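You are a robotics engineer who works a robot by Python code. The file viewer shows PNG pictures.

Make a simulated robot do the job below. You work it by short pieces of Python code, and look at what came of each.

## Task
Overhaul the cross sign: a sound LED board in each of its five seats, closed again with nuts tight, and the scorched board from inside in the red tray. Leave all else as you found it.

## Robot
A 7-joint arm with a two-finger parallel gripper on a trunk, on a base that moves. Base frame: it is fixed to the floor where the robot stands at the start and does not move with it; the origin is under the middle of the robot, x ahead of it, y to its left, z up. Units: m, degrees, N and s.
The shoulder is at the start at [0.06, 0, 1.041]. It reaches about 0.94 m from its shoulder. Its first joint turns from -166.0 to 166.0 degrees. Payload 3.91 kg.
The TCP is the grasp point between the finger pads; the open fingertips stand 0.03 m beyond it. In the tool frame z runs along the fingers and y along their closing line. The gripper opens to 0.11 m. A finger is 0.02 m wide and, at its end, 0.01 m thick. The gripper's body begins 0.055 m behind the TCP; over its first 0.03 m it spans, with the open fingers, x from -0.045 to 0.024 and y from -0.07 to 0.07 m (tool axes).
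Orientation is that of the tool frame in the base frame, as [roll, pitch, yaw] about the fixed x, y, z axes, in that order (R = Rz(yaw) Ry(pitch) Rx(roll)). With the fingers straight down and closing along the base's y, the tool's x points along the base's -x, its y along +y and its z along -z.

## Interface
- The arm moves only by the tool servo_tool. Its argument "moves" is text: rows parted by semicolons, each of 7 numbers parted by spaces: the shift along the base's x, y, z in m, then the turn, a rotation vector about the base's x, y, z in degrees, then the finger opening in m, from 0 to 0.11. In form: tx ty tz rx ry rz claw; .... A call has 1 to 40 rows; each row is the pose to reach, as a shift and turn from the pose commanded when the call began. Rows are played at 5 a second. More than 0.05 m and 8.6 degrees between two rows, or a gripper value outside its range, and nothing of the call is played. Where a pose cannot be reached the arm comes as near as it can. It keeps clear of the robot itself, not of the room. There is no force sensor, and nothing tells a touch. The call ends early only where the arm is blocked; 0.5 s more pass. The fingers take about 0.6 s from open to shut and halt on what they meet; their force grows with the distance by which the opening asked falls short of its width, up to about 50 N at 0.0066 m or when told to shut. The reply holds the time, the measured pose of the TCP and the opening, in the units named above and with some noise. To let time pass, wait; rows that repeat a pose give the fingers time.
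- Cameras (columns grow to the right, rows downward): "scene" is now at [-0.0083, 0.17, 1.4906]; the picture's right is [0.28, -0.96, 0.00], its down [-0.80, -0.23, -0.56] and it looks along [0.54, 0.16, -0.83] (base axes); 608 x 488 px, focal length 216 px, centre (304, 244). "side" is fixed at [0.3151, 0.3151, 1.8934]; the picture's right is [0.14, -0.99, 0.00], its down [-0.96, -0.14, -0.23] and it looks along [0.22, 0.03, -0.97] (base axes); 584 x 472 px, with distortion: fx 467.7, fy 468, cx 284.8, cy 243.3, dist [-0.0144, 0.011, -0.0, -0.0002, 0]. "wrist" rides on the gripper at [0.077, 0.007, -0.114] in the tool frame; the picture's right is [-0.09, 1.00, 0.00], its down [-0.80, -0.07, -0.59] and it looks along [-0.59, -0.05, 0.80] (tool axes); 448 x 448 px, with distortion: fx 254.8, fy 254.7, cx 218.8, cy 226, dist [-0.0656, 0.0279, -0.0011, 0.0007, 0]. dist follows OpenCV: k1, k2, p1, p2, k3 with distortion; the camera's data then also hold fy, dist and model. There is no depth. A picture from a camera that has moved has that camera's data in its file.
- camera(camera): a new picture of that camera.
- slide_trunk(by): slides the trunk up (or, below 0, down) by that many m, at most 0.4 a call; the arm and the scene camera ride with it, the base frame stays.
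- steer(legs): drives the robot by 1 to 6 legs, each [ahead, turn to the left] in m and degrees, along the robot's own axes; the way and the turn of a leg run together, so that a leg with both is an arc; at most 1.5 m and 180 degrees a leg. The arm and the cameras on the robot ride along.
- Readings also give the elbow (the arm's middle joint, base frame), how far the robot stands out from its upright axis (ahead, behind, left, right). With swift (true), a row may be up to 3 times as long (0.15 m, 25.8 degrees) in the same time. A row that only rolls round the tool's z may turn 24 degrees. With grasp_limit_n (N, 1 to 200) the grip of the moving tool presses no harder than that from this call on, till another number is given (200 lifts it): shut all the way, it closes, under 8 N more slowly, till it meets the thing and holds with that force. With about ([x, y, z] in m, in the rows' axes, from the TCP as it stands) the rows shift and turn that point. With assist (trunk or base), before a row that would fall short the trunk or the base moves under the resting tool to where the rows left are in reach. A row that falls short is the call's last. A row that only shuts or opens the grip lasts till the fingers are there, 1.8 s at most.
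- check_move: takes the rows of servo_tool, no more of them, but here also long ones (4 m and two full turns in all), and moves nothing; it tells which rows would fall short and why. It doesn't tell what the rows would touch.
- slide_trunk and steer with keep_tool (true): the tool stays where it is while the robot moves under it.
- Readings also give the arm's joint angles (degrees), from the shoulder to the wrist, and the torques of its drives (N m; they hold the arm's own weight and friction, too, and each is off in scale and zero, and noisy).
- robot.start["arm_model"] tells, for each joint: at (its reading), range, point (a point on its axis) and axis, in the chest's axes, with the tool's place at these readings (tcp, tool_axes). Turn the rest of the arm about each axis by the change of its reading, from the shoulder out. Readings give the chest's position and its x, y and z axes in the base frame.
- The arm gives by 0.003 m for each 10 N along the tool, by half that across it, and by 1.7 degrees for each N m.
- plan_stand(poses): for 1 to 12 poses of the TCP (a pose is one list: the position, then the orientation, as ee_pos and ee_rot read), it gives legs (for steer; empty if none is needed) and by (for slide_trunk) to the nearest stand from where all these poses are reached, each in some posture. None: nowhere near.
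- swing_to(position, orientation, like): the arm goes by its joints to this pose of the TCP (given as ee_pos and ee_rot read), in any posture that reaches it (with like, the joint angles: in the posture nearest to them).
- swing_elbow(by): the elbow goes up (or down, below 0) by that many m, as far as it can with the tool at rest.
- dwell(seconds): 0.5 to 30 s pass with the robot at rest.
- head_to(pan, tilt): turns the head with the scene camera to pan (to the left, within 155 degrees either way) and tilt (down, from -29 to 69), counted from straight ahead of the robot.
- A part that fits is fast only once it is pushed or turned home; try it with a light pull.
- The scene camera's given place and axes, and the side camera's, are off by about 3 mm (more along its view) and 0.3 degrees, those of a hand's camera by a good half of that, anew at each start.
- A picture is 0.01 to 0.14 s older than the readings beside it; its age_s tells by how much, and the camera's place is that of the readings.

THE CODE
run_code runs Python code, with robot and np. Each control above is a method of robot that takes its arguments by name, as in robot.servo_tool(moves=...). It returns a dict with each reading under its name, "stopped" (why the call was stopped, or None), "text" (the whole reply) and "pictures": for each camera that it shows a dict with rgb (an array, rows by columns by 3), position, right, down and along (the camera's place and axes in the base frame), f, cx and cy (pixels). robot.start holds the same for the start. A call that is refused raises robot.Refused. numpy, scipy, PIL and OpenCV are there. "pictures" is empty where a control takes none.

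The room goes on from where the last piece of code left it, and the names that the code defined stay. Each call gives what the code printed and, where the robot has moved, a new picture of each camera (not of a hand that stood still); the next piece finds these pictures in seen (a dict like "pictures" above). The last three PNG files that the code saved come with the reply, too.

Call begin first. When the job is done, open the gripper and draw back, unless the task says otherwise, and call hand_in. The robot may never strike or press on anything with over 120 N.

Request:
begin()

```text
The code runs in /workdir/runs/start0.
time: 0.0
ee_pos: [0.3296, -0.1517, 1.0141]
ee_rot: [-180.0, 0.0, -180.0]
gripper_width: 0.1102
joint angles: [5.2, -2.7, -23.6, 133.9, -1.4, 48.5, -27.8]
joint torques: [-0.15, -6.61, 0.16, -6.15, 0.02, -0.01, 0.0]
elbow: [0.0755, -0.0151, 1.4244]
trunk travel left (down, up): [-0.486, 0.124]
robot x, y, heading: [0.0019, 0.0018, -0.0]
stands out: [0.387, 0.25, 0.263, 0.258]
chest position: [0.0001, 0.0, 1.0411]
chest axes: [[1.0, 0.0, 0.0], [0.0, 1.0, 0.0], [0.0, 0.0, 1.0]]
head pan, tilt: [16.3, 56.0]
at 0 s; pictures: scene, wrist, side
```

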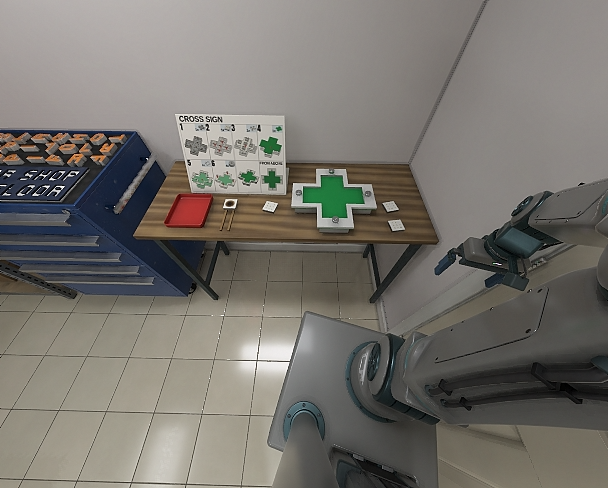

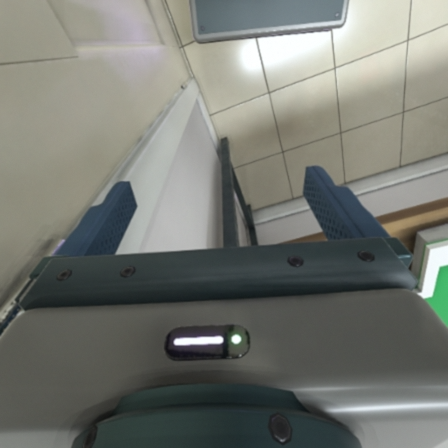

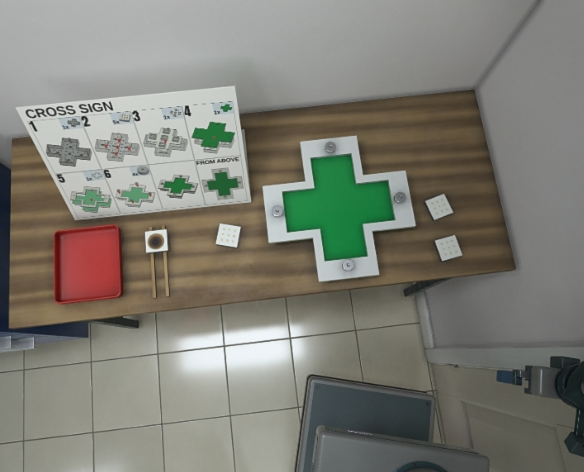

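```python
import numpy as np, cv2, json
from PIL import Image
s=robot.start
print(s.keys())
for k,v in s.items():
    if k not in('pictures',): print(k, v)
for k,p in s['pictures'].items():
    print(k,{a:(b if a!='rgb' else b.shape) for a,b in p.items()})
def crop(p,box,name,scale=4):
    im=Image.fromarray(p['rgb'] if isinstance(p,dict) else p).crop(box)
    im=im.resize((int(im.width*scale),int(im.height*scale)),Image.BICUBIC); im.save(name)
crop(s['pictures']['side'],(0,70,270,240),'a.png',5)
crop(s['pictures']['side'],(200,110,500,310),'b.png',4)
crop(s['pictures']['scene'],(150,100,450,260),'c.png',4)
```

```text
dict_keys(['stopped', 'text', 'time', 'ee_pos', 'ee_rot', 'gripper_width', 'joint angles', 'joint torques', 'elbow', 'trunk travel left (down, up)', 'robot x, y, heading', 'stands out', 'chest position', 'chest axes', 'head pan, tilt', 'pictures', 'arm_model'])
stopped None
text time: 0.0
ee_pos: [0.3296, -0.1517, 1.0141]
ee_rot: [-180.0, 0.0, -180.0]
gripper_width: 0.1102
joint angles: [5.2, -2.7, -23.6, 133.9, -1.4, 48.5, -27.8]
joint torques: [-0.15, -6.61, 0.16, -6.15, 0.02, -0.01, 0.0]
elbow: [0.0755, -0.0151, 1.4244]
trunk travel left (down, up): [-0.486, 0.124]
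robot x, y, heading: [0.0019, 0.0018, -0.0]
stands out: [0.387, 0.25, 0.263, 0.258]
chest position: [0.0001, 0.0, 1.0411]
chest axes: [[1.0, 0.0, 0.0], [0.0, 1.0, 0.0], [0.0, 0.0, 1.0]]
head pan, tilt: [16.3, 56.0]
time 0.0
ee_pos [0.3296, -0.1517, 1.0141]
ee_rot [-180.0, 0.0, -180.0]
gripper_width 0.1102
joint angles [5.2, -2.7, -23.6, 133.9, -1.4, 48.5, -27.8]
joint torques [-0.15, -6.61, 0.16, -6.15, 0.02, -0.01, 0.0]
elbow [0.0755, -0.0151, 1.4244]
trunk travel left (down, up) [-0.486, 0.124]
robot x, y, heading [0.0019, 0.0018, -0.0]
stands out [0.387, 0.25, 0.263, 0.258]
chest position [0.0001, 0.0, 1.0411]
chest axes [[1.0, 0.0, 0.0], [0.0, 1.0, 0.0], [0.0, 0.0, 1.0]]
head pan, tilt [16.3, 56.0]
arm_model {'at': [5.16, -2.67, -23.63, 133.91, -1.43, 48.53, -27.83], 'range': [[-164.0, 164.0], [-84.0, 118.0], [-147.0, 147.0], [2.0, 147.0], [-164.0, 164.0], [-115.0, 115.0], [-172.0, 172.0]], 'point': [[0.06, 0.0, -0.1599], [0.06, 0.0, 0.0001], [0.0547, 0.0004, 0.1139], [0.0755, -0.0167, 0.3813], [0.1714, -0.0683, 0.3354], [0.3291, -0.1516, 0.1778], [0.3291, -0.1516, 0.1078]], 'axis': [[0.0, 0.0, -1.0], [0.09, 0.9959, 0.0], [-0.0464, 0.0042, 0.9989], [0.4812, 0.8764, 0.0187], [0.6628, -0.3498, -0.6621], [0.4667, 0.8844, 0.0], [0.0001, -0.0001, -1.0]], 'slides': [False, False, False, False, False, False, False], 'tcp': [0.3291, -0.1516, -0.0272], 'tool_axes': [[-1.0, 0.0, -0.0001], [0.0, 1.0, -0.0001], [0.0001, -0.0001, -1.0]]}
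scene {'position': array([-0.0083,  0.17  ,  1.4906]), 'right': array([ 0.2802, -0.96  ,  0.    ]), 'down': array([-0.7961, -0.2324, -0.5588]), 'along': array([ 0.5364,  0.1565, -0.8293]), 'f': 215.7, 'cx': 304.0, 'cy': 244.0, 'age_s': 0.107, 'rgb': (488, 608, 3)}
wrist {'position': array([ 0.2519, -0.144 ,  1.1285]), 'right': array([ 8.690e-02,  9.962e-01, -8.000e-04]), 'down': array([ 0.8015, -0.0695,  0.5939]), 'along': array([ 0.5916, -0.0524, -0.8045]), 'f': 254.8, 'cx': 218.8, 'cy': 226.0, 'fy': 254.7, 'dist': array([-0.0656,  0.0279, -0.0011,  0.0007,  0.    ]), 'model': 'radial', 'age_s': 0.102, 'rgb': (448, 448, 3)}
side {'position': array([0.3151, 0.3151, 1.8934]), 'right': array([ 0.144 , -0.9896,  0.    ]), 'down': array([-0.9639, -0.1403, -0.2264]), 'along': array([ 0.224 ,  0.0326, -0.974 ]), 'f': 467.7, 'cx': 284.8, 'cy': 243.3, 'fy': 468.0, 'dist': array([-0.0144,  0.011 , -0.    , -0.0002,  0.    ]), 'model': 'radial', 'age_s': 0.091, 'rgb': (472, 584, 3)}
at 0 s; pictures: a.png, b.png, c.png
```

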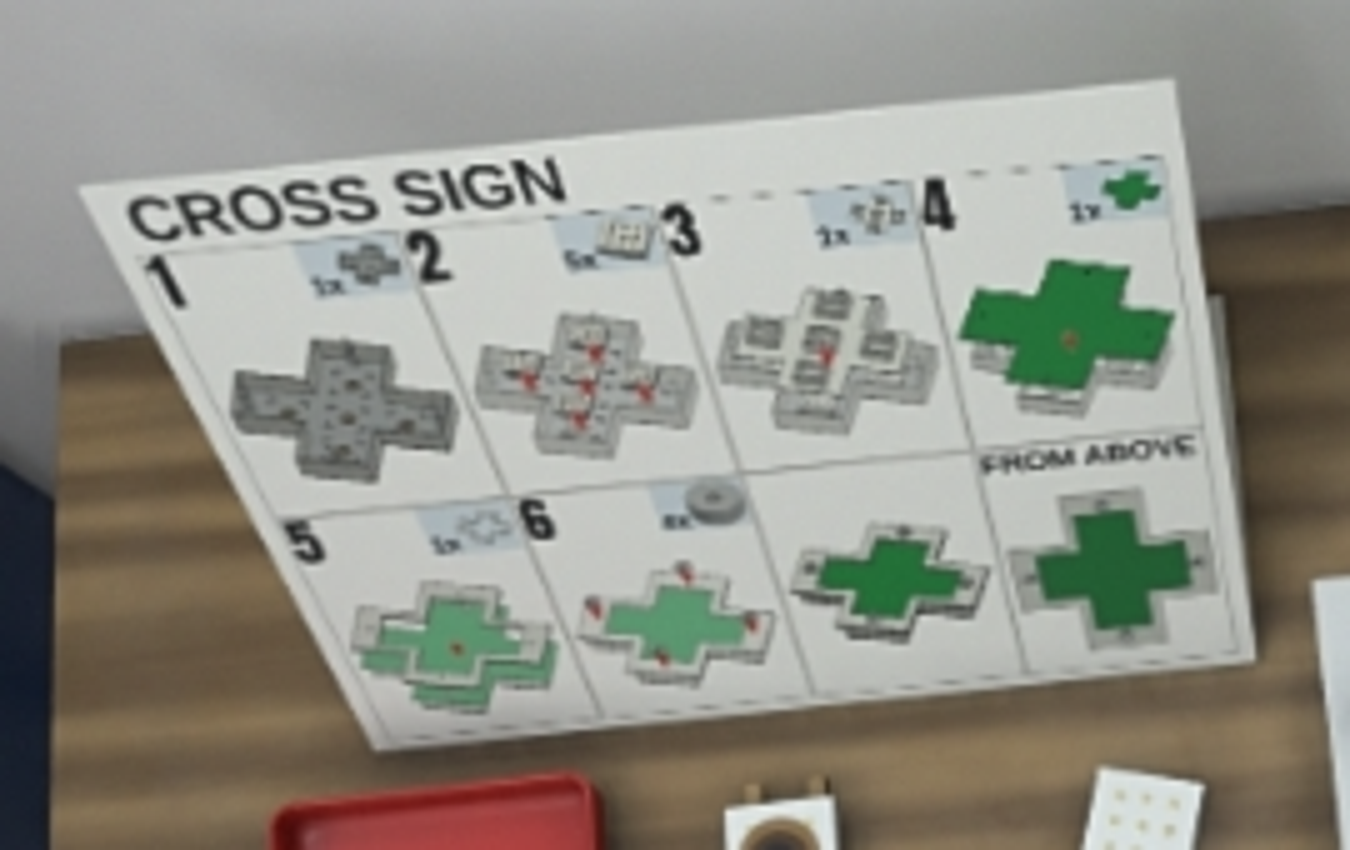

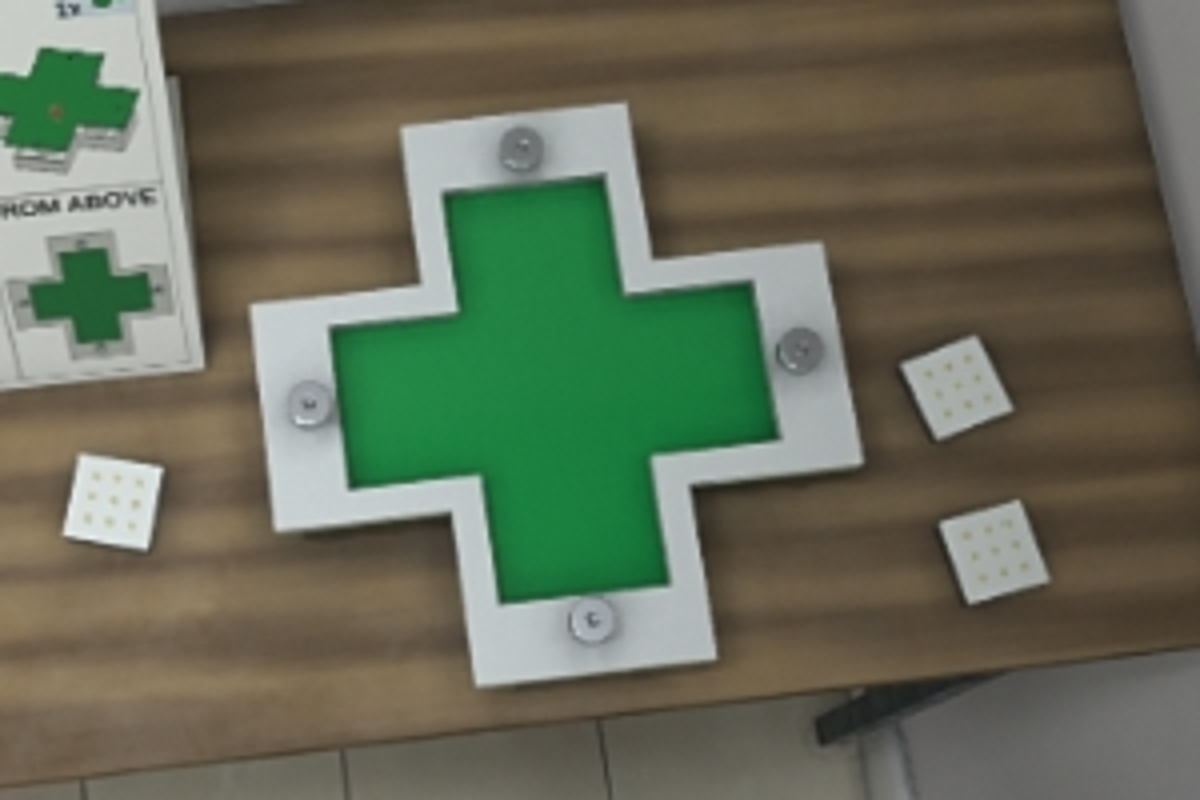

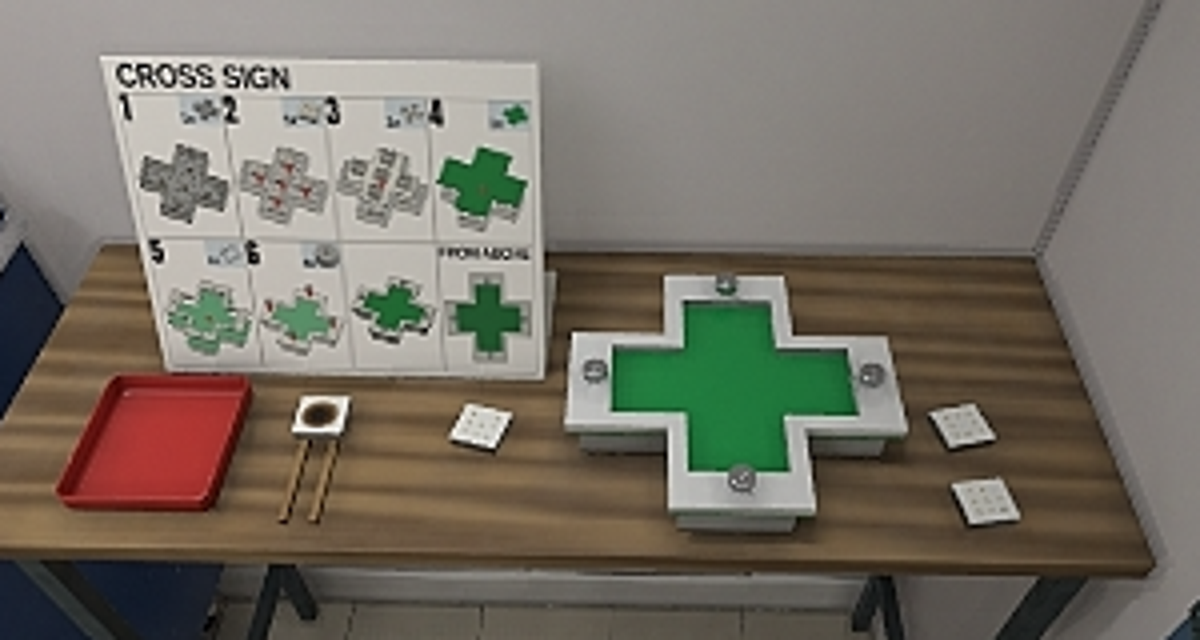

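```python
from scipy.spatial.transform import Rotation as Rot
def ray(p,u,v):
    f=p['f']; fy=p.get('fy',f)
    if 'dist' in p:
        K=np.array([[f,0,p['cx']],[0,fy,p['cy']],[0,0,1.]])
        x,y=cv2.undistortPoints(np.array([[[u,v]]],float),K,np.array(p['dist'],float)).ravel()
    else: x=(u-p['cx'])/f; y=(v-p['cy'])/fy
    d=x*np.array(p['right'])+y*np.array(p['down'])+np.array(p['along'])
    return np.array(p['position']),d/np.linalg.norm(d)
def onz(p,u,v,z):
    o,d=ray(p,u,v); return o+d*(z-o[2])/d[2]
def tri(*obs):
    A=np.zeros((3,3));b=np.zeros(3);rs=[]
    for p,u,v in obs:
        o,d=ray(p,u,v);M=np.eye(3)-np.outer(d,d);A+=M;b+=M@o;rs.append((o,M))
    X=np.linalg.solve(A,b)
    return X,[round(float(np.linalg.norm(M@(X-o))),4) for o,M in rs]
def proj(p,X):
    X=np.atleast_2d(np.array(X,float))-np.array(p['position'])
    c=np.stack([X@np.array(p['right']),X@np.array(p['down']),X@np.array(p['along'])],1)
    f=p['f']; fy=p.get('fy',f)
    K=np.array([[f,0,p['cx']],[0,fy,p['cy']],[0,0,1.]])
    uv,_=cv2.projectPoints(c,np.zeros(3),np.zeros(3),K,np.array(p.get('dist',np.zeros(5)),float))
    return uv.reshape(-1,2)
np.set_printoptions(precision=4,suppress=True)
S0=s['pictures']['side'];C0=s['pictures']['scene']
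def b(u,v):return (S0,200+u/4-.5,110+v/4-.5)
def c(u,v):return (C0,150+u/4-.5,100+v/4-.5)
for n,x,y in [('nutfar',b(521,148),c(725,284)),('nutL',b(309,403),c(594,370)),('nutR',b(800,350),c(872,375)),('nutnear',b(593,619),c(741,477)),
 ('fr1',b(401,127),c(665,276)),('fr2',b(626,102),c(785,277)),('fr3',b(822,242),c(886,337)),('fr4',b(863,463),c(906,432)),('fr5',b(716,657),c(816,510)),('fr6',b(477,686),c(668,508)),('fr7',b(275,530),c(565,427)),('fr8',b(251,304),c(571,333)),
 ('bd1',b(113,502),c(481,426)),('bd2',b(957,387),c(962,424)),('bd3',b(994,551),c(985,501)),
 ('tFR',(S0,515,269),c(1153,567)),('tBR',(S0,474,90),c(1036,257)),('tFL',(S0,8,329),(C0,134,236)),('tBL',(S0,12,139),c(105,245)),
 ('scor',(S0,156,240),c(321,414)),('postTL',(S0,16,107),c(100,57)),('postTR',(S0,234,86),c(540,62)),('postBL',(S0,75,220),c(168,373)),('postBR',(S0,250.5,202),c(544,378))]:
    print(n,*tri(x,y))
```

```text
nutfar [0.7904 0.2796 0.8852] [0.001, 0.001]
nutL [0.6197 0.3781 0.8854] [0.0004, 0.0004]
nutR [0.6907 0.1076 0.8857] [0.0005, 0.0005]
nutnear [0.5194 0.2064 0.8888] [0.0005, 0.0005]
fr1 [0.7985 0.3501 0.8749] [0.0002, 0.0002]
fr2 [0.8333 0.2203 0.8757] [0.0001, 0.0001]
fr3 [0.7606 0.0995 0.8789] [0.0007, 0.0007]
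fr4 [0.633  0.0646 0.8747] [0.001, 0.001]
fr5 [0.5108 0.1347 0.8761] [0.0004, 0.0004]
fr6 [0.4758 0.2636 0.8759] [0.0003, 0.0003]
fr7 [0.5474 0.3863 0.8733] [0.0001, 0.0001]
fr8 [0.676  0.4208 0.8767] [0.0008, 0.0008]
bd1 [0.5595 0.4848 0.8339] [0.0005, 0.0005]
bd2 [0.6991 0.0039 0.8377] [0.0008, 0.0008]
bd3 [ 0.6039 -0.0254  0.8342] [0.0008, 0.0008]
tFR [ 0.5779 -0.1865  0.8221] [0.0019, 0.0019]
tBR [ 1.025  -0.0673  0.8276] [0.0003, 0.0003]
tFL [0.277 0.942 0.817] [0.004, 0.004]
tBL [0.7275 1.0595 0.8234] [0.0011, 0.0011]
scor [0.5217 0.6462 0.8424] [0.0001, 0.0001]
postTL [0.6912 0.8891 1.0853] [0.0003, 0.0003]
postTR [0.7935 0.482  1.0881] [0.0014, 0.0014]
postBL [0.5459 0.8526 0.824 ] [0.0008, 0.0008]
postBR [0.6472 0.4456 0.8323] [0.0003, 0.0003]
at 0 s; pictures: none, as the robot has not moved
```

```python
TH=np.radians(15.0)
U=np.array([np.cos(TH),np.sin(TH),0]);V=np.array([-np.sin(TH),np.cos(TH),0]);Z=np.array([0,0,1.])
RT=np.stack([U,V,Z],1)
def W(u,v,z): return RT@np.array([u,v,z],float)
def T(X): return np.array(X)@RT
for n,uv in [('baseFL',(308,375)),('baseFR',(436,392))]:
    for z in (0.2,0.3,0.4): print(n,z,onz(S0,*uv,z),T(onz(S0,*uv,z)))
print(tri((S0,308,375),(C0,305,311)))
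r=robot.steer(legs=[[0,15]])
print(r['text'])
```

```text
baseFL 0.2 [0.2492 0.2236 0.2   ] [0.2985 0.1515 0.2   ]
baseFL 0.3 [0.2531 0.229  0.3   ] [0.3037 0.1557 0.3   ]
baseFL 0.4 [0.257  0.2344 0.4   ] [0.3089 0.1599 0.4   ]
baseFR 0.2 [ 0.2562 -0.2238  0.2   ] [ 0.1895 -0.2825  0.2   ]
baseFR 0.3 [ 0.2597 -0.192   0.3   ] [ 0.2011 -0.2526  0.3   ]
baseFR 0.4 [ 0.2631 -0.1601  0.4   ] [ 0.2127 -0.2228  0.4   ]
(array([0.2627, 0.2436, 0.5559]), [0.0009, 0.0009])
time: 1.5
ee_pos: [0.3575, -0.061, 1.0137]
ee_rot: [180.0, -0.1, -164.9]
gripper_width: 0.1102
joint angles: [5.2, -2.7, -23.6, 133.9, -1.4, 48.5, -27.8]
joint torques: [-0.22, -6.92, 0.14, -6.14, 0.08, -0.01, -0.03]
elbow: [0.0764, 0.0037, 1.4239]
trunk travel left (down, up): [-0.486, 0.124]
robot x, y, heading: [0.0011, 0.0009, 15.1]
stands out: [0.387, 0.258, 0.263, 0.258]
chest position: [0.0001, 0.0, 1.0411]
chest axes: [[0.9655, 0.2604, 0.0], [-0.2604, 0.9655, -0.0001], [0.0, 0.0001, 1.0]]
head pan, tilt: [16.3, 56.0]
at 2 s; pictures: scene, wrist, side
```

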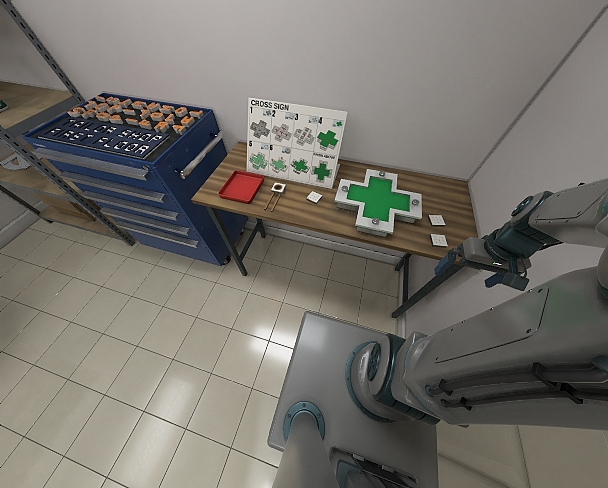

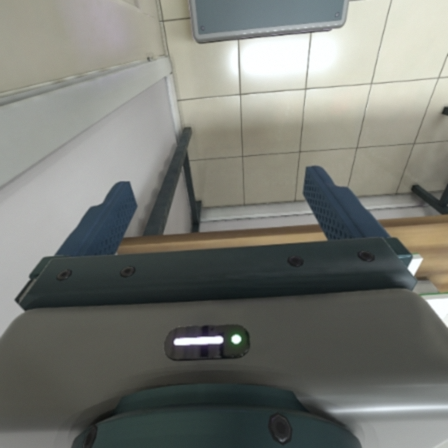

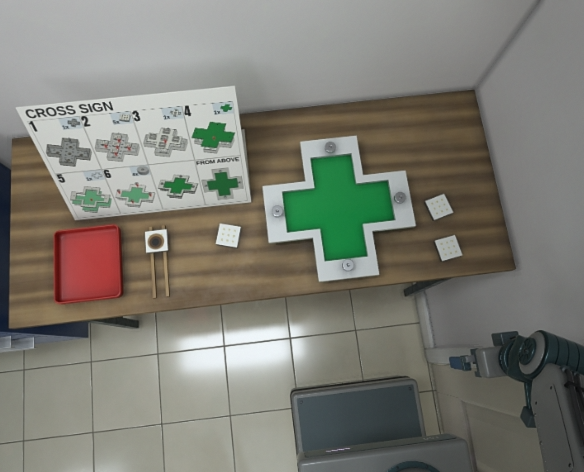

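```python
import time
RD=np.array([[-1,0,0],[0,1,0],[0,0,-1.]])
def Rx(a):return Rot.from_euler('x',a,degrees=True).as_matrix()
def Ry(a):return Rot.from_euler('y',a,degrees=True).as_matrix()
def Rz(a):return Rot.from_euler('z',a,degrees=True).as_matrix()
def ori(yaw=0,pitch=0,spin=0):
    # table-frame orientation: fingers down, spin about own axis, pitched forward by pitch, yawed
    return Rz(yaw)@Ry(-pitch)@Rz(spin)@RD
class St: pass
st=St()
def meas(r):
    return T(r['ee_pos']),RT.T@Rot.from_euler('xyz',r['ee_rot'],degrees=True).as_matrix()
def sync(r):
    st.p,st.R=meas(r); st.last=r
sync(r); st.g=0.11
def rows_for(wps,step=0.03,ang=7):
    p,R,g=st.p.copy(),st.R.copy(),st.g; rows=[]
    for wp in wps:
        p1=np.array(wp[0],float) if wp[0] is not None else p
        R1=wp[1] if len(wp)>1 and wp[1] is not None else R
        g1=wp[2] if len(wp)>2 and wp[2] is not None else g
        sp=wp[3] if len(wp)>3 else step
        rv=Rot.from_matrix(R1@R.T).as_rotvec()
        n=int(max(1,np.ceil(np.linalg.norm(p1-p)/sp-1e-6),np.ceil(np.degrees(np.linalg.norm(rv))/ang-1e-6)))
        for i in range(1,n+1):
            rows.append((p+(p1-p)*i/n,Rot.from_rotvec(rv*i/n).as_matrix()@R,g1))
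        p,R,g=p1,R1,g1
    return rows
def fmt(rows,p0,R0):
    out=[]
    for p,R,g in rows:
        d=RT@(p-p0); rv=np.degrees(RT@Rot.from_matrix(R@R0.T).as_rotvec())
        out.append(' '.join('%.5f'%x for x in (*d,*rv,g)))
    return '; '.join(out)
def play(rows,quiet=False,**kw):
    i=0
    while i<len(rows):
        ch=[]
        for row in rows[i:i+40]:
            if np.degrees(Rot.from_matrix(row[1]@st.R.T).magnitude())>170: break
            ch.append(row)
        r=robot.servo_tool(moves=fmt(ch,st.p,st.R),**kw); i+=len(ch)
        st.p,st.R,st.g=ch[-1][0].copy(),ch[-1][1].copy(),ch[-1][2]; st.last=r
        pm,Rm=meas(r); e=pm-st.p; ea=np.degrees(Rot.from_matrix(Rm@st.R.T).as_rotvec())
        if r['stopped'] or np.linalg.norm(e)>0.008:
            print('!! stopped',r['stopped'],e,ea); print(r['text']); sync(r); raise RuntimeError('stopped')
    if not quiet: print('t%.0f at'%r['time'],pm,'err',np.round(e*1000,1),np.round(ea,1),'g',r['gripper_width'],'q',r['joint angles'],'tq',r['joint torques'])
    return r
def go(p=None,R=None,g=None,step=0.03,ang=7,**kw): return play(rows_for([(p,R,g)],step,ang),**kw)
def path(wps,step=0.03,ang=7,**kw): return play(rows_for(wps,step,ang),**kw)
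def chk(wps):
    rows=rows_for(wps,0.2,40)
    r=robot.check_move(moves=fmt(rows,st.p,st.R)); print(r['text'])
def cam(n='wrist'):
    p=robot.camera(camera=n)['pictures'][n]; return p
def up(p,name,scale=2.5,box=None,rot=True):
    im=Image.fromarray(p['rgb']).crop(box or (0,0,448,280))
    im=im.resize((int(im.width*scale),int(im.height*scale)),Image.BICUBIC)
    if rot: im=im.rotate(180)
    im.save(name)
print(st.p,st.R)
chk([((0.42,0.065,1.0),ori(0,0)),((0.44,0.065,0.93),ori(0,30))])
chk([((0.42,0.065,1.0),ori(0,0)),((0.47,0.065,0.92),ori(0,50))])
```

```text
[ 0.3295 -0.1514  1.0137] [[-1.     -0.0017 -0.0017]
 [-0.0017  1.     -0.    ]
 [ 0.0017  0.     -1.    ]]
every row is in reach
would fall short: row 4 (row 4: joint 4 at its end (1 is at the shoulder); short by 0.02 m and 11.0 degrees; the last pose is in reach with the trunk moved by -0.1 m; with assist the robot looks for a place from which the rows are in reach)
at 2 s; pictures: scene, wrist, side
```

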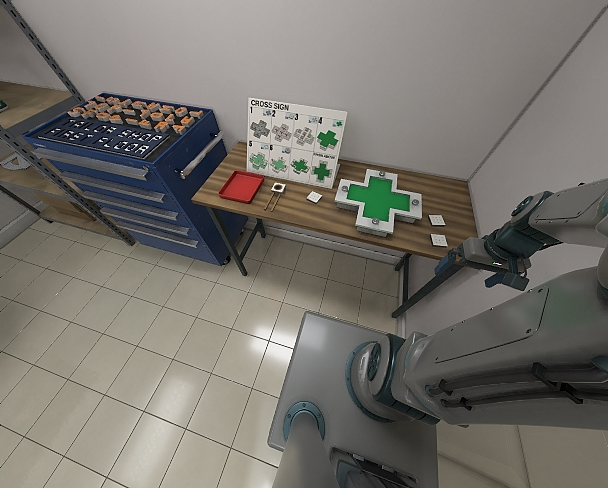

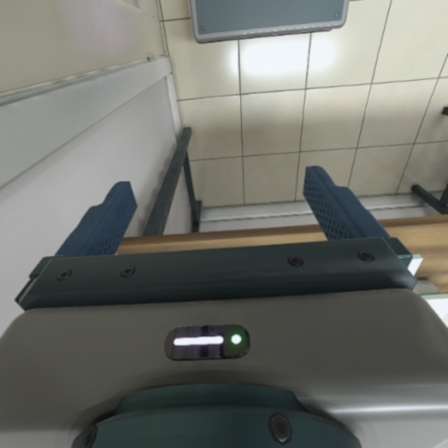

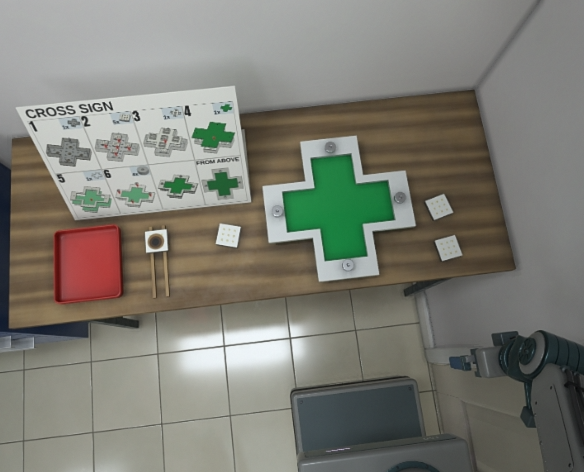

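```python
go((0.42,0.065,1.02),ori(0,0))
r=robot.slide_trunk(by=-0.15); sync(r); print(r['text'])
chk([((0.47,0.065,0.86),ori(0,55))])
```

```text
t4 at [0.4192 0.0666 1.021 ] err [-0.8  1.6  1. ] [-0.1  0.2  0.1] g 0.1102 q [-13.2, 5.0, -2.9, 124.0, 0.2, 51.2, 10.2] tq [-0.33, -9.79, 0.24, -6.51, 0.11, -0.09, -0.04]
time: 6.0
ee_pos: [0.3889, 0.1722, 0.8706]
ee_rot: [180.0, -0.1, -164.9]
gripper_width: 0.1102
joint angles: [-14.2, 4.8, -4.2, 124.1, 0.4, 51.1, 9.8]
joint torques: [-0.04, -9.79, -0.05, -6.03, 0.09, -0.1, -0.03]
elbow: [0.1192, 0.0474, 1.2656]
trunk travel left (down, up): [-0.336, 0.274]
robot x, y, heading: [0.0011, 0.0009, 15.1]
stands out: [0.471, 0.258, 0.263, 0.258]
chest position: [0.0003, -0.0003, 0.8917]
chest axes: [[0.9656, 0.26, -0.0001], [-0.26, 0.9656, -0.0001], [0.0, 0.0001, 1.0]]
head pan, tilt: [16.3, 56.0]
would fall short: row 2 (row 2: joint 4 at its end (1 is at the shoulder); short by 0.006 m and 7.0 degrees; the last pose is in reach with the trunk moved by -0.05 m; with assist the robot looks for a place from which the rows are in reach)
at 6 s; pictures: scene, wrist, side
```

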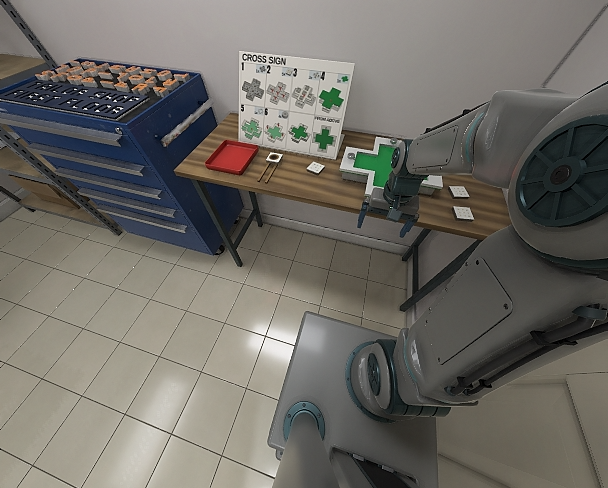

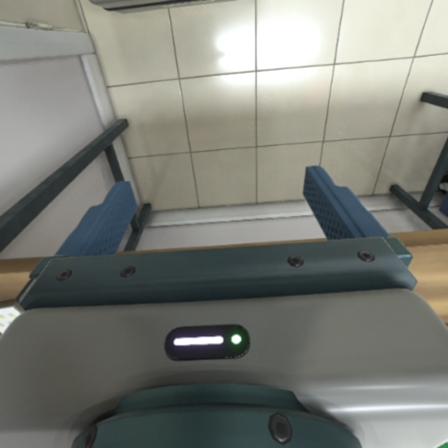

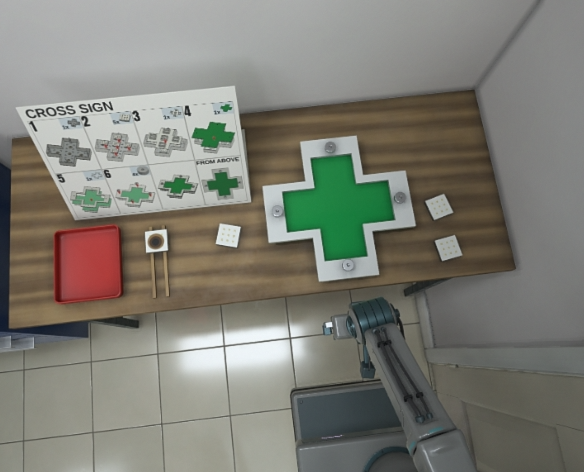

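```python
r=robot.slide_trunk(by=-0.07,keep_tool=True); sync(r)
go((0.47,0.065,0.86),ori(0,55))
P1=cam(); up(P1,'a.png',3)
print(T(P1['position']))
```

```text
t10 at [0.4689 0.0655 0.8609] err [-1.1  0.5  0.9] [ 0.4 -0.  -0.1] g 0.1102 q [62.0, -26.1, 63.8, 144.8, -54.2, -16.8, 72.5] tq [-0.69, 3.56, -3.71, -6.4, 0.28, -0.32, -0.04]
[0.3302 0.0718 0.8629]
at 10 s; pictures: scene, wrist, side, a.png
```

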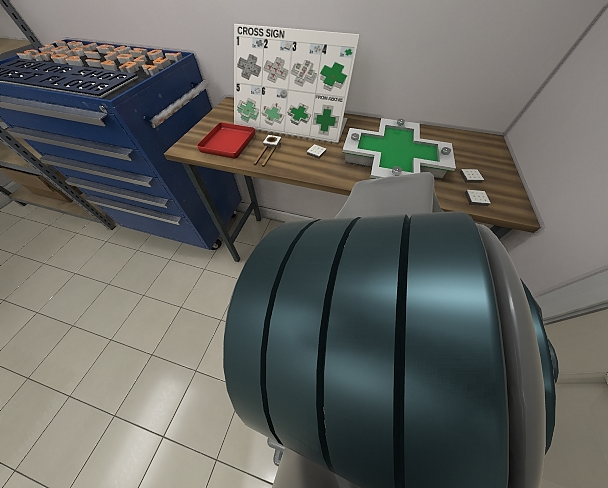

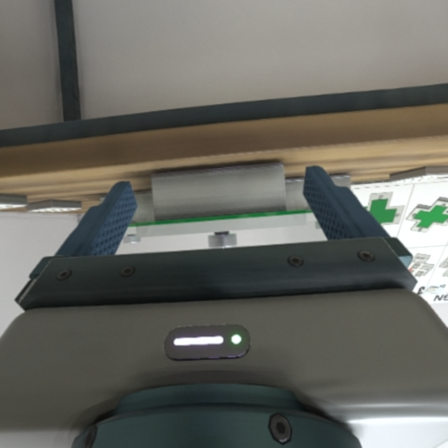

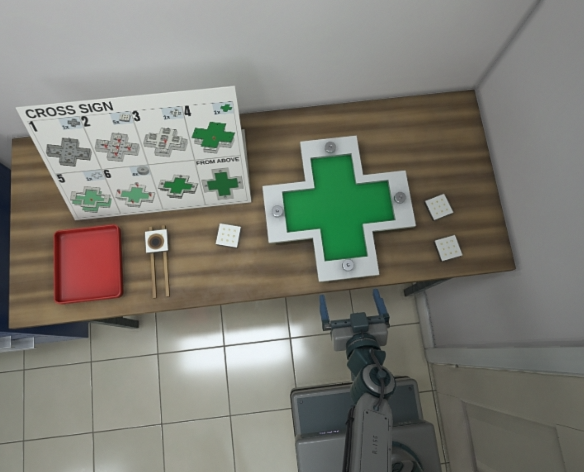

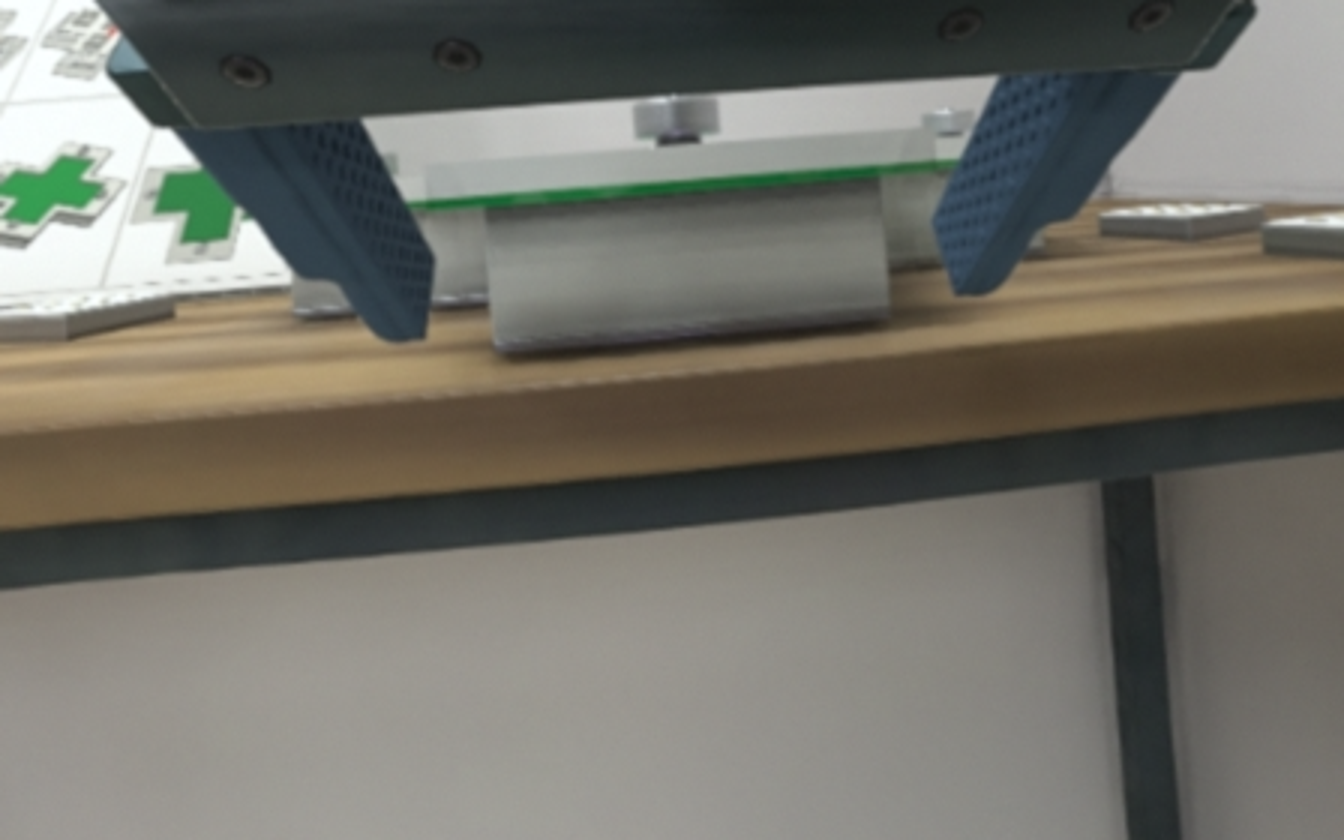

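```python
go((0.505,0.065,0.915),ori(0,60))
P2=cam(); up(P2,'a.png',5,(90,90,360,250))
print(T(P2['position']))
go((0.56,0.065,0.94),ori(0,45))
P3=cam(); up(P3,'b.png',3)
print(T(P3['position']))
```

```text
t12 at [0.5026 0.0649 0.9171] err [-2.4 -0.1  2.1] [ 0.1 -0.  -0.1] g 0.1102 q [58.4, -23.2, 59.3, 137.3, -58.0, -12.6, 74.3] tq [-0.72, 1.37, -3.41, -6.96, 0.16, -0.38, -0.04]
[0.3656 0.0711 0.9064]
t13 at [0.5592 0.0642 0.9403] err [-0.8 -0.8  0.3] [ 0.3 -0.1  0.1] g 0.1102 q [-0.6, -1.5, 9.3, 117.0, -19.1, 20.9, 25.4] tq [0.34, -9.7, 0.34, -7.57, -0.17, -0.83, 0.04]
[0.4239 0.0706 0.9662]
at 13 s; pictures: scene, wrist, side, a.png, b.png
```

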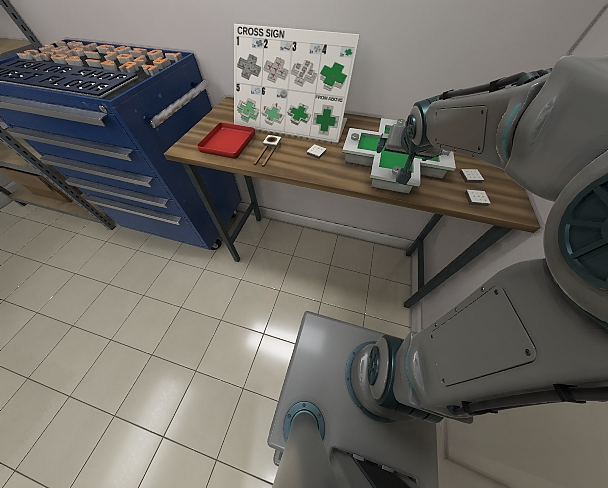

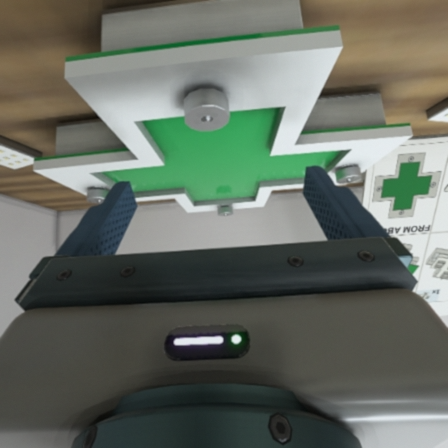

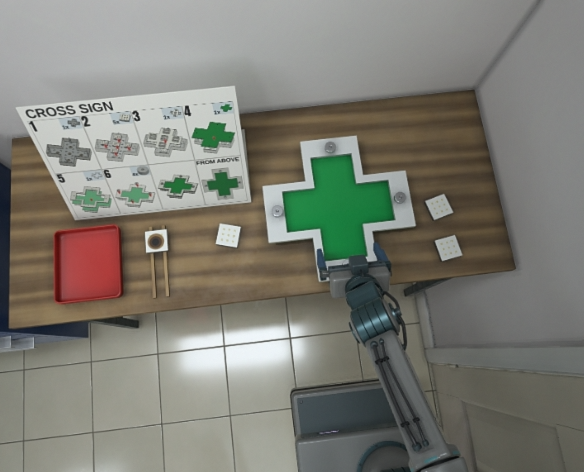

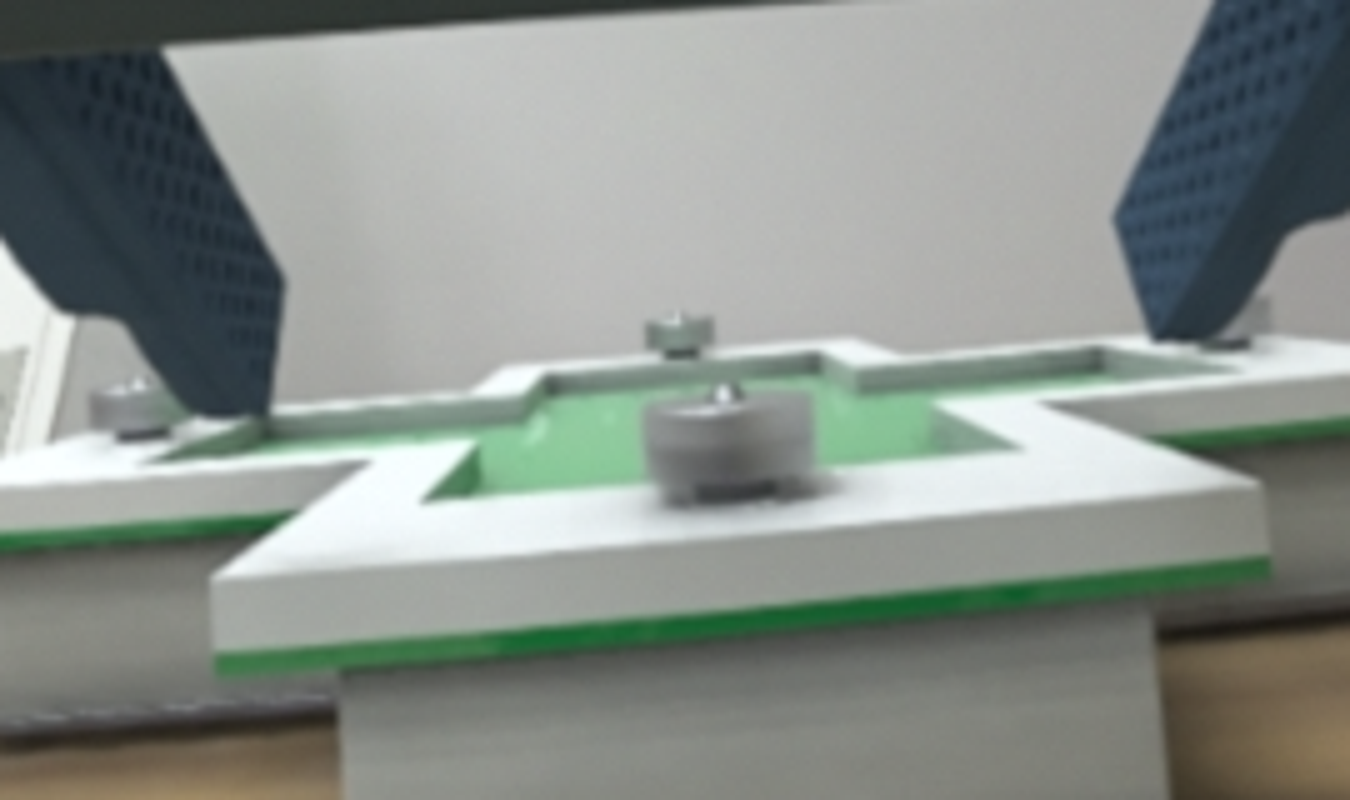

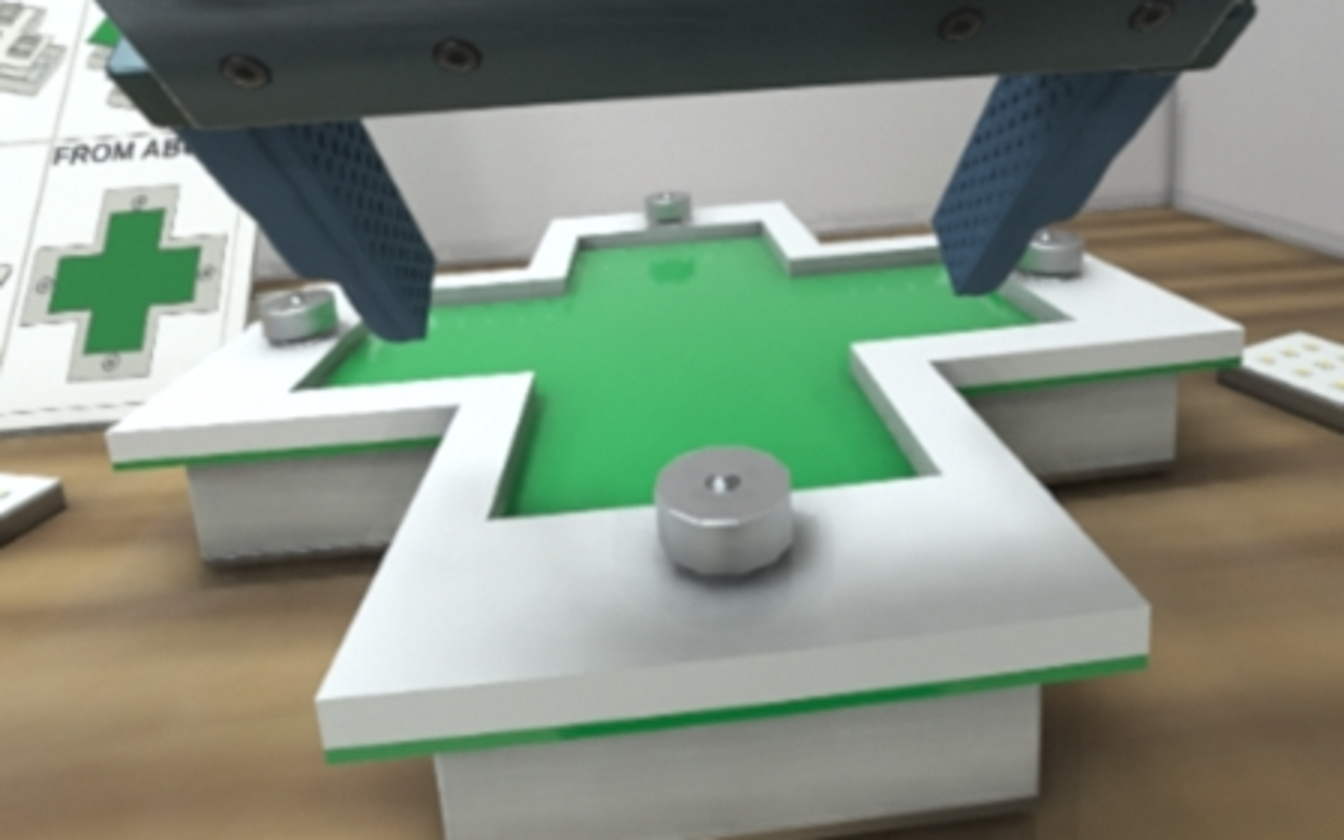

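```python
go((0.52,0.065,1.0),ori(0,35))
r=robot.slide_trunk(by=0.12); sync(r)
r=robot.steer(legs=[[0.10,0]]); sync(r); print(r['text'])
chk([((0.68,0.36,1.08),ori(0,40)),((0.72,0.55,1.07),ori(0,45))])
```

```text
t14 at [0.5191 0.0645 0.9997] err [-0.9 -0.5 -0.3] [ 0.4 -0.3 -0.1] g 0.1102 q [-2.0, -6.3, 7.6, 108.4, -6.6, 43.2, 13.4] tq [-0.12, -7.63, -0.03, -7.89, -0.17, -0.66, 0.05]
time: 17.9
ee_pos: [0.5783, 0.2217, 1.1185]
ee_rot: [179.7, 35.1, -165.2]
gripper_width: 0.1102
joint angles: [-6.2, -6.2, 3.7, 108.4, -7.5, 43.2, 14.1]
joint torques: [-0.13, -7.99, 0.0, -8.0, -0.08, -0.68, 0.0]
elbow: [0.1455, 0.0403, 1.3238]
trunk travel left (down, up): [-0.387, 0.223]
robot x, y, heading: [0.0969, 0.0269, 15.4]
stands out: [0.545, 0.254, 0.263, 0.258]
chest position: [0.0936, 0.025, 0.9414]
chest axes: [[0.9651, 0.262, -0.0003], [-0.262, 0.9651, -0.0001], [0.0002, 0.0002, 1.0]]
head pan, tilt: [16.3, 56.0]
would fall short: row 3 (row 3: the arm is stretched; short by 0.01 m and 0.0 degrees; the last pose is in reach with the trunk moved by 0.05 m; with assist the robot looks for a place from which the rows are in reach)
at 18 s; pictures: scene, wrist, side
```

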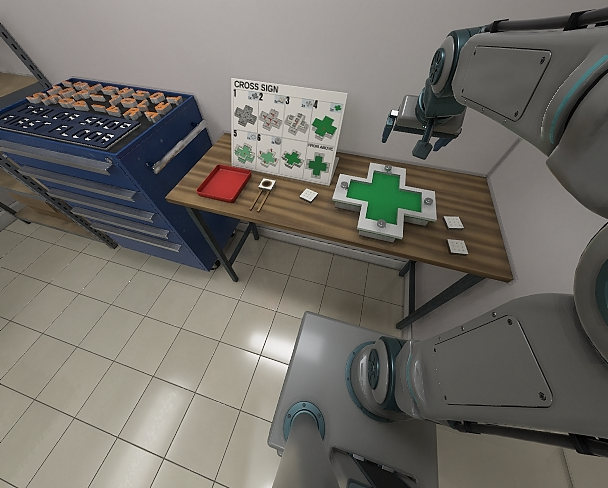

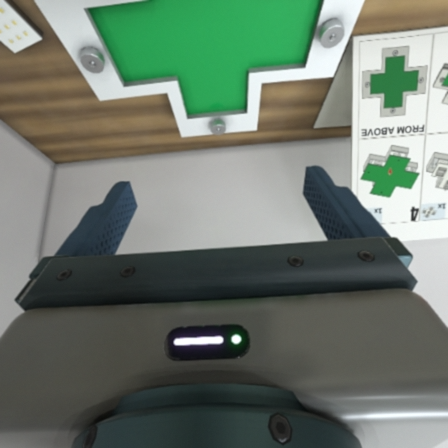

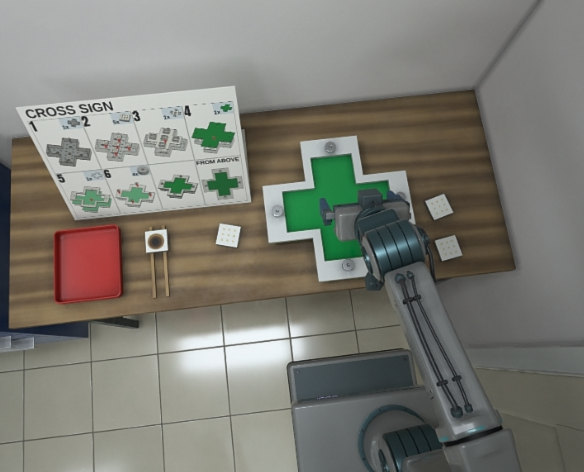

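```python
r=robot.slide_trunk(by=0.12,keep_tool=True); sync(r)
go((0.785,0.42,1.04),ori(0,45))
P4=cam(); up(P4,'a.png',3.2,(0,0,448,250))
go((0.785,0.56,1.04),ori(10,45))
P5=cam(); up(P5,'b.png',3.2,(0,0,448,250))
go((0.73,0.56,0.95),ori(10,40))
P6=cam(); up(P6,'c.png',3.2,(0,0,448,250))
```

```text
t24 at [0.7875 0.4192 1.0414] err [ 2.5 -0.8  1.4] [0.2 0.1 0.3] g 0.1102 q [-38.8, 47.0, 3.7, 66.5, -50.1, 40.4, 72.3] tq [-0.92, -24.19, 0.01, -7.51, -0.57, -0.34, 0.02]
t25 at [0.7859 0.5594 1.0396] err [ 0.9 -0.6 -0.4] [-0.  -0.  -0.1] g 0.1102 q [-45.0, 70.6, 14.6, 21.1, -47.2, 56.6, 51.1] tq [-0.23, -28.24, 0.26, -7.54, -0.62, -0.62, 0.04]
t26 at [0.7309 0.5604 0.9516] err [0.9 0.4 1.6] [-0.1 -0.1 -0.1] g 0.1102 q [-46.5, 63.3, 9.9, 48.4, -49.2, 45.3, 67.4] tq [0.34, -27.13, 1.07, -7.91, -0.38, -0.23, -0.03]
at 26 s; pictures: scene, wrist, side, a.png, b.png, c.png
```

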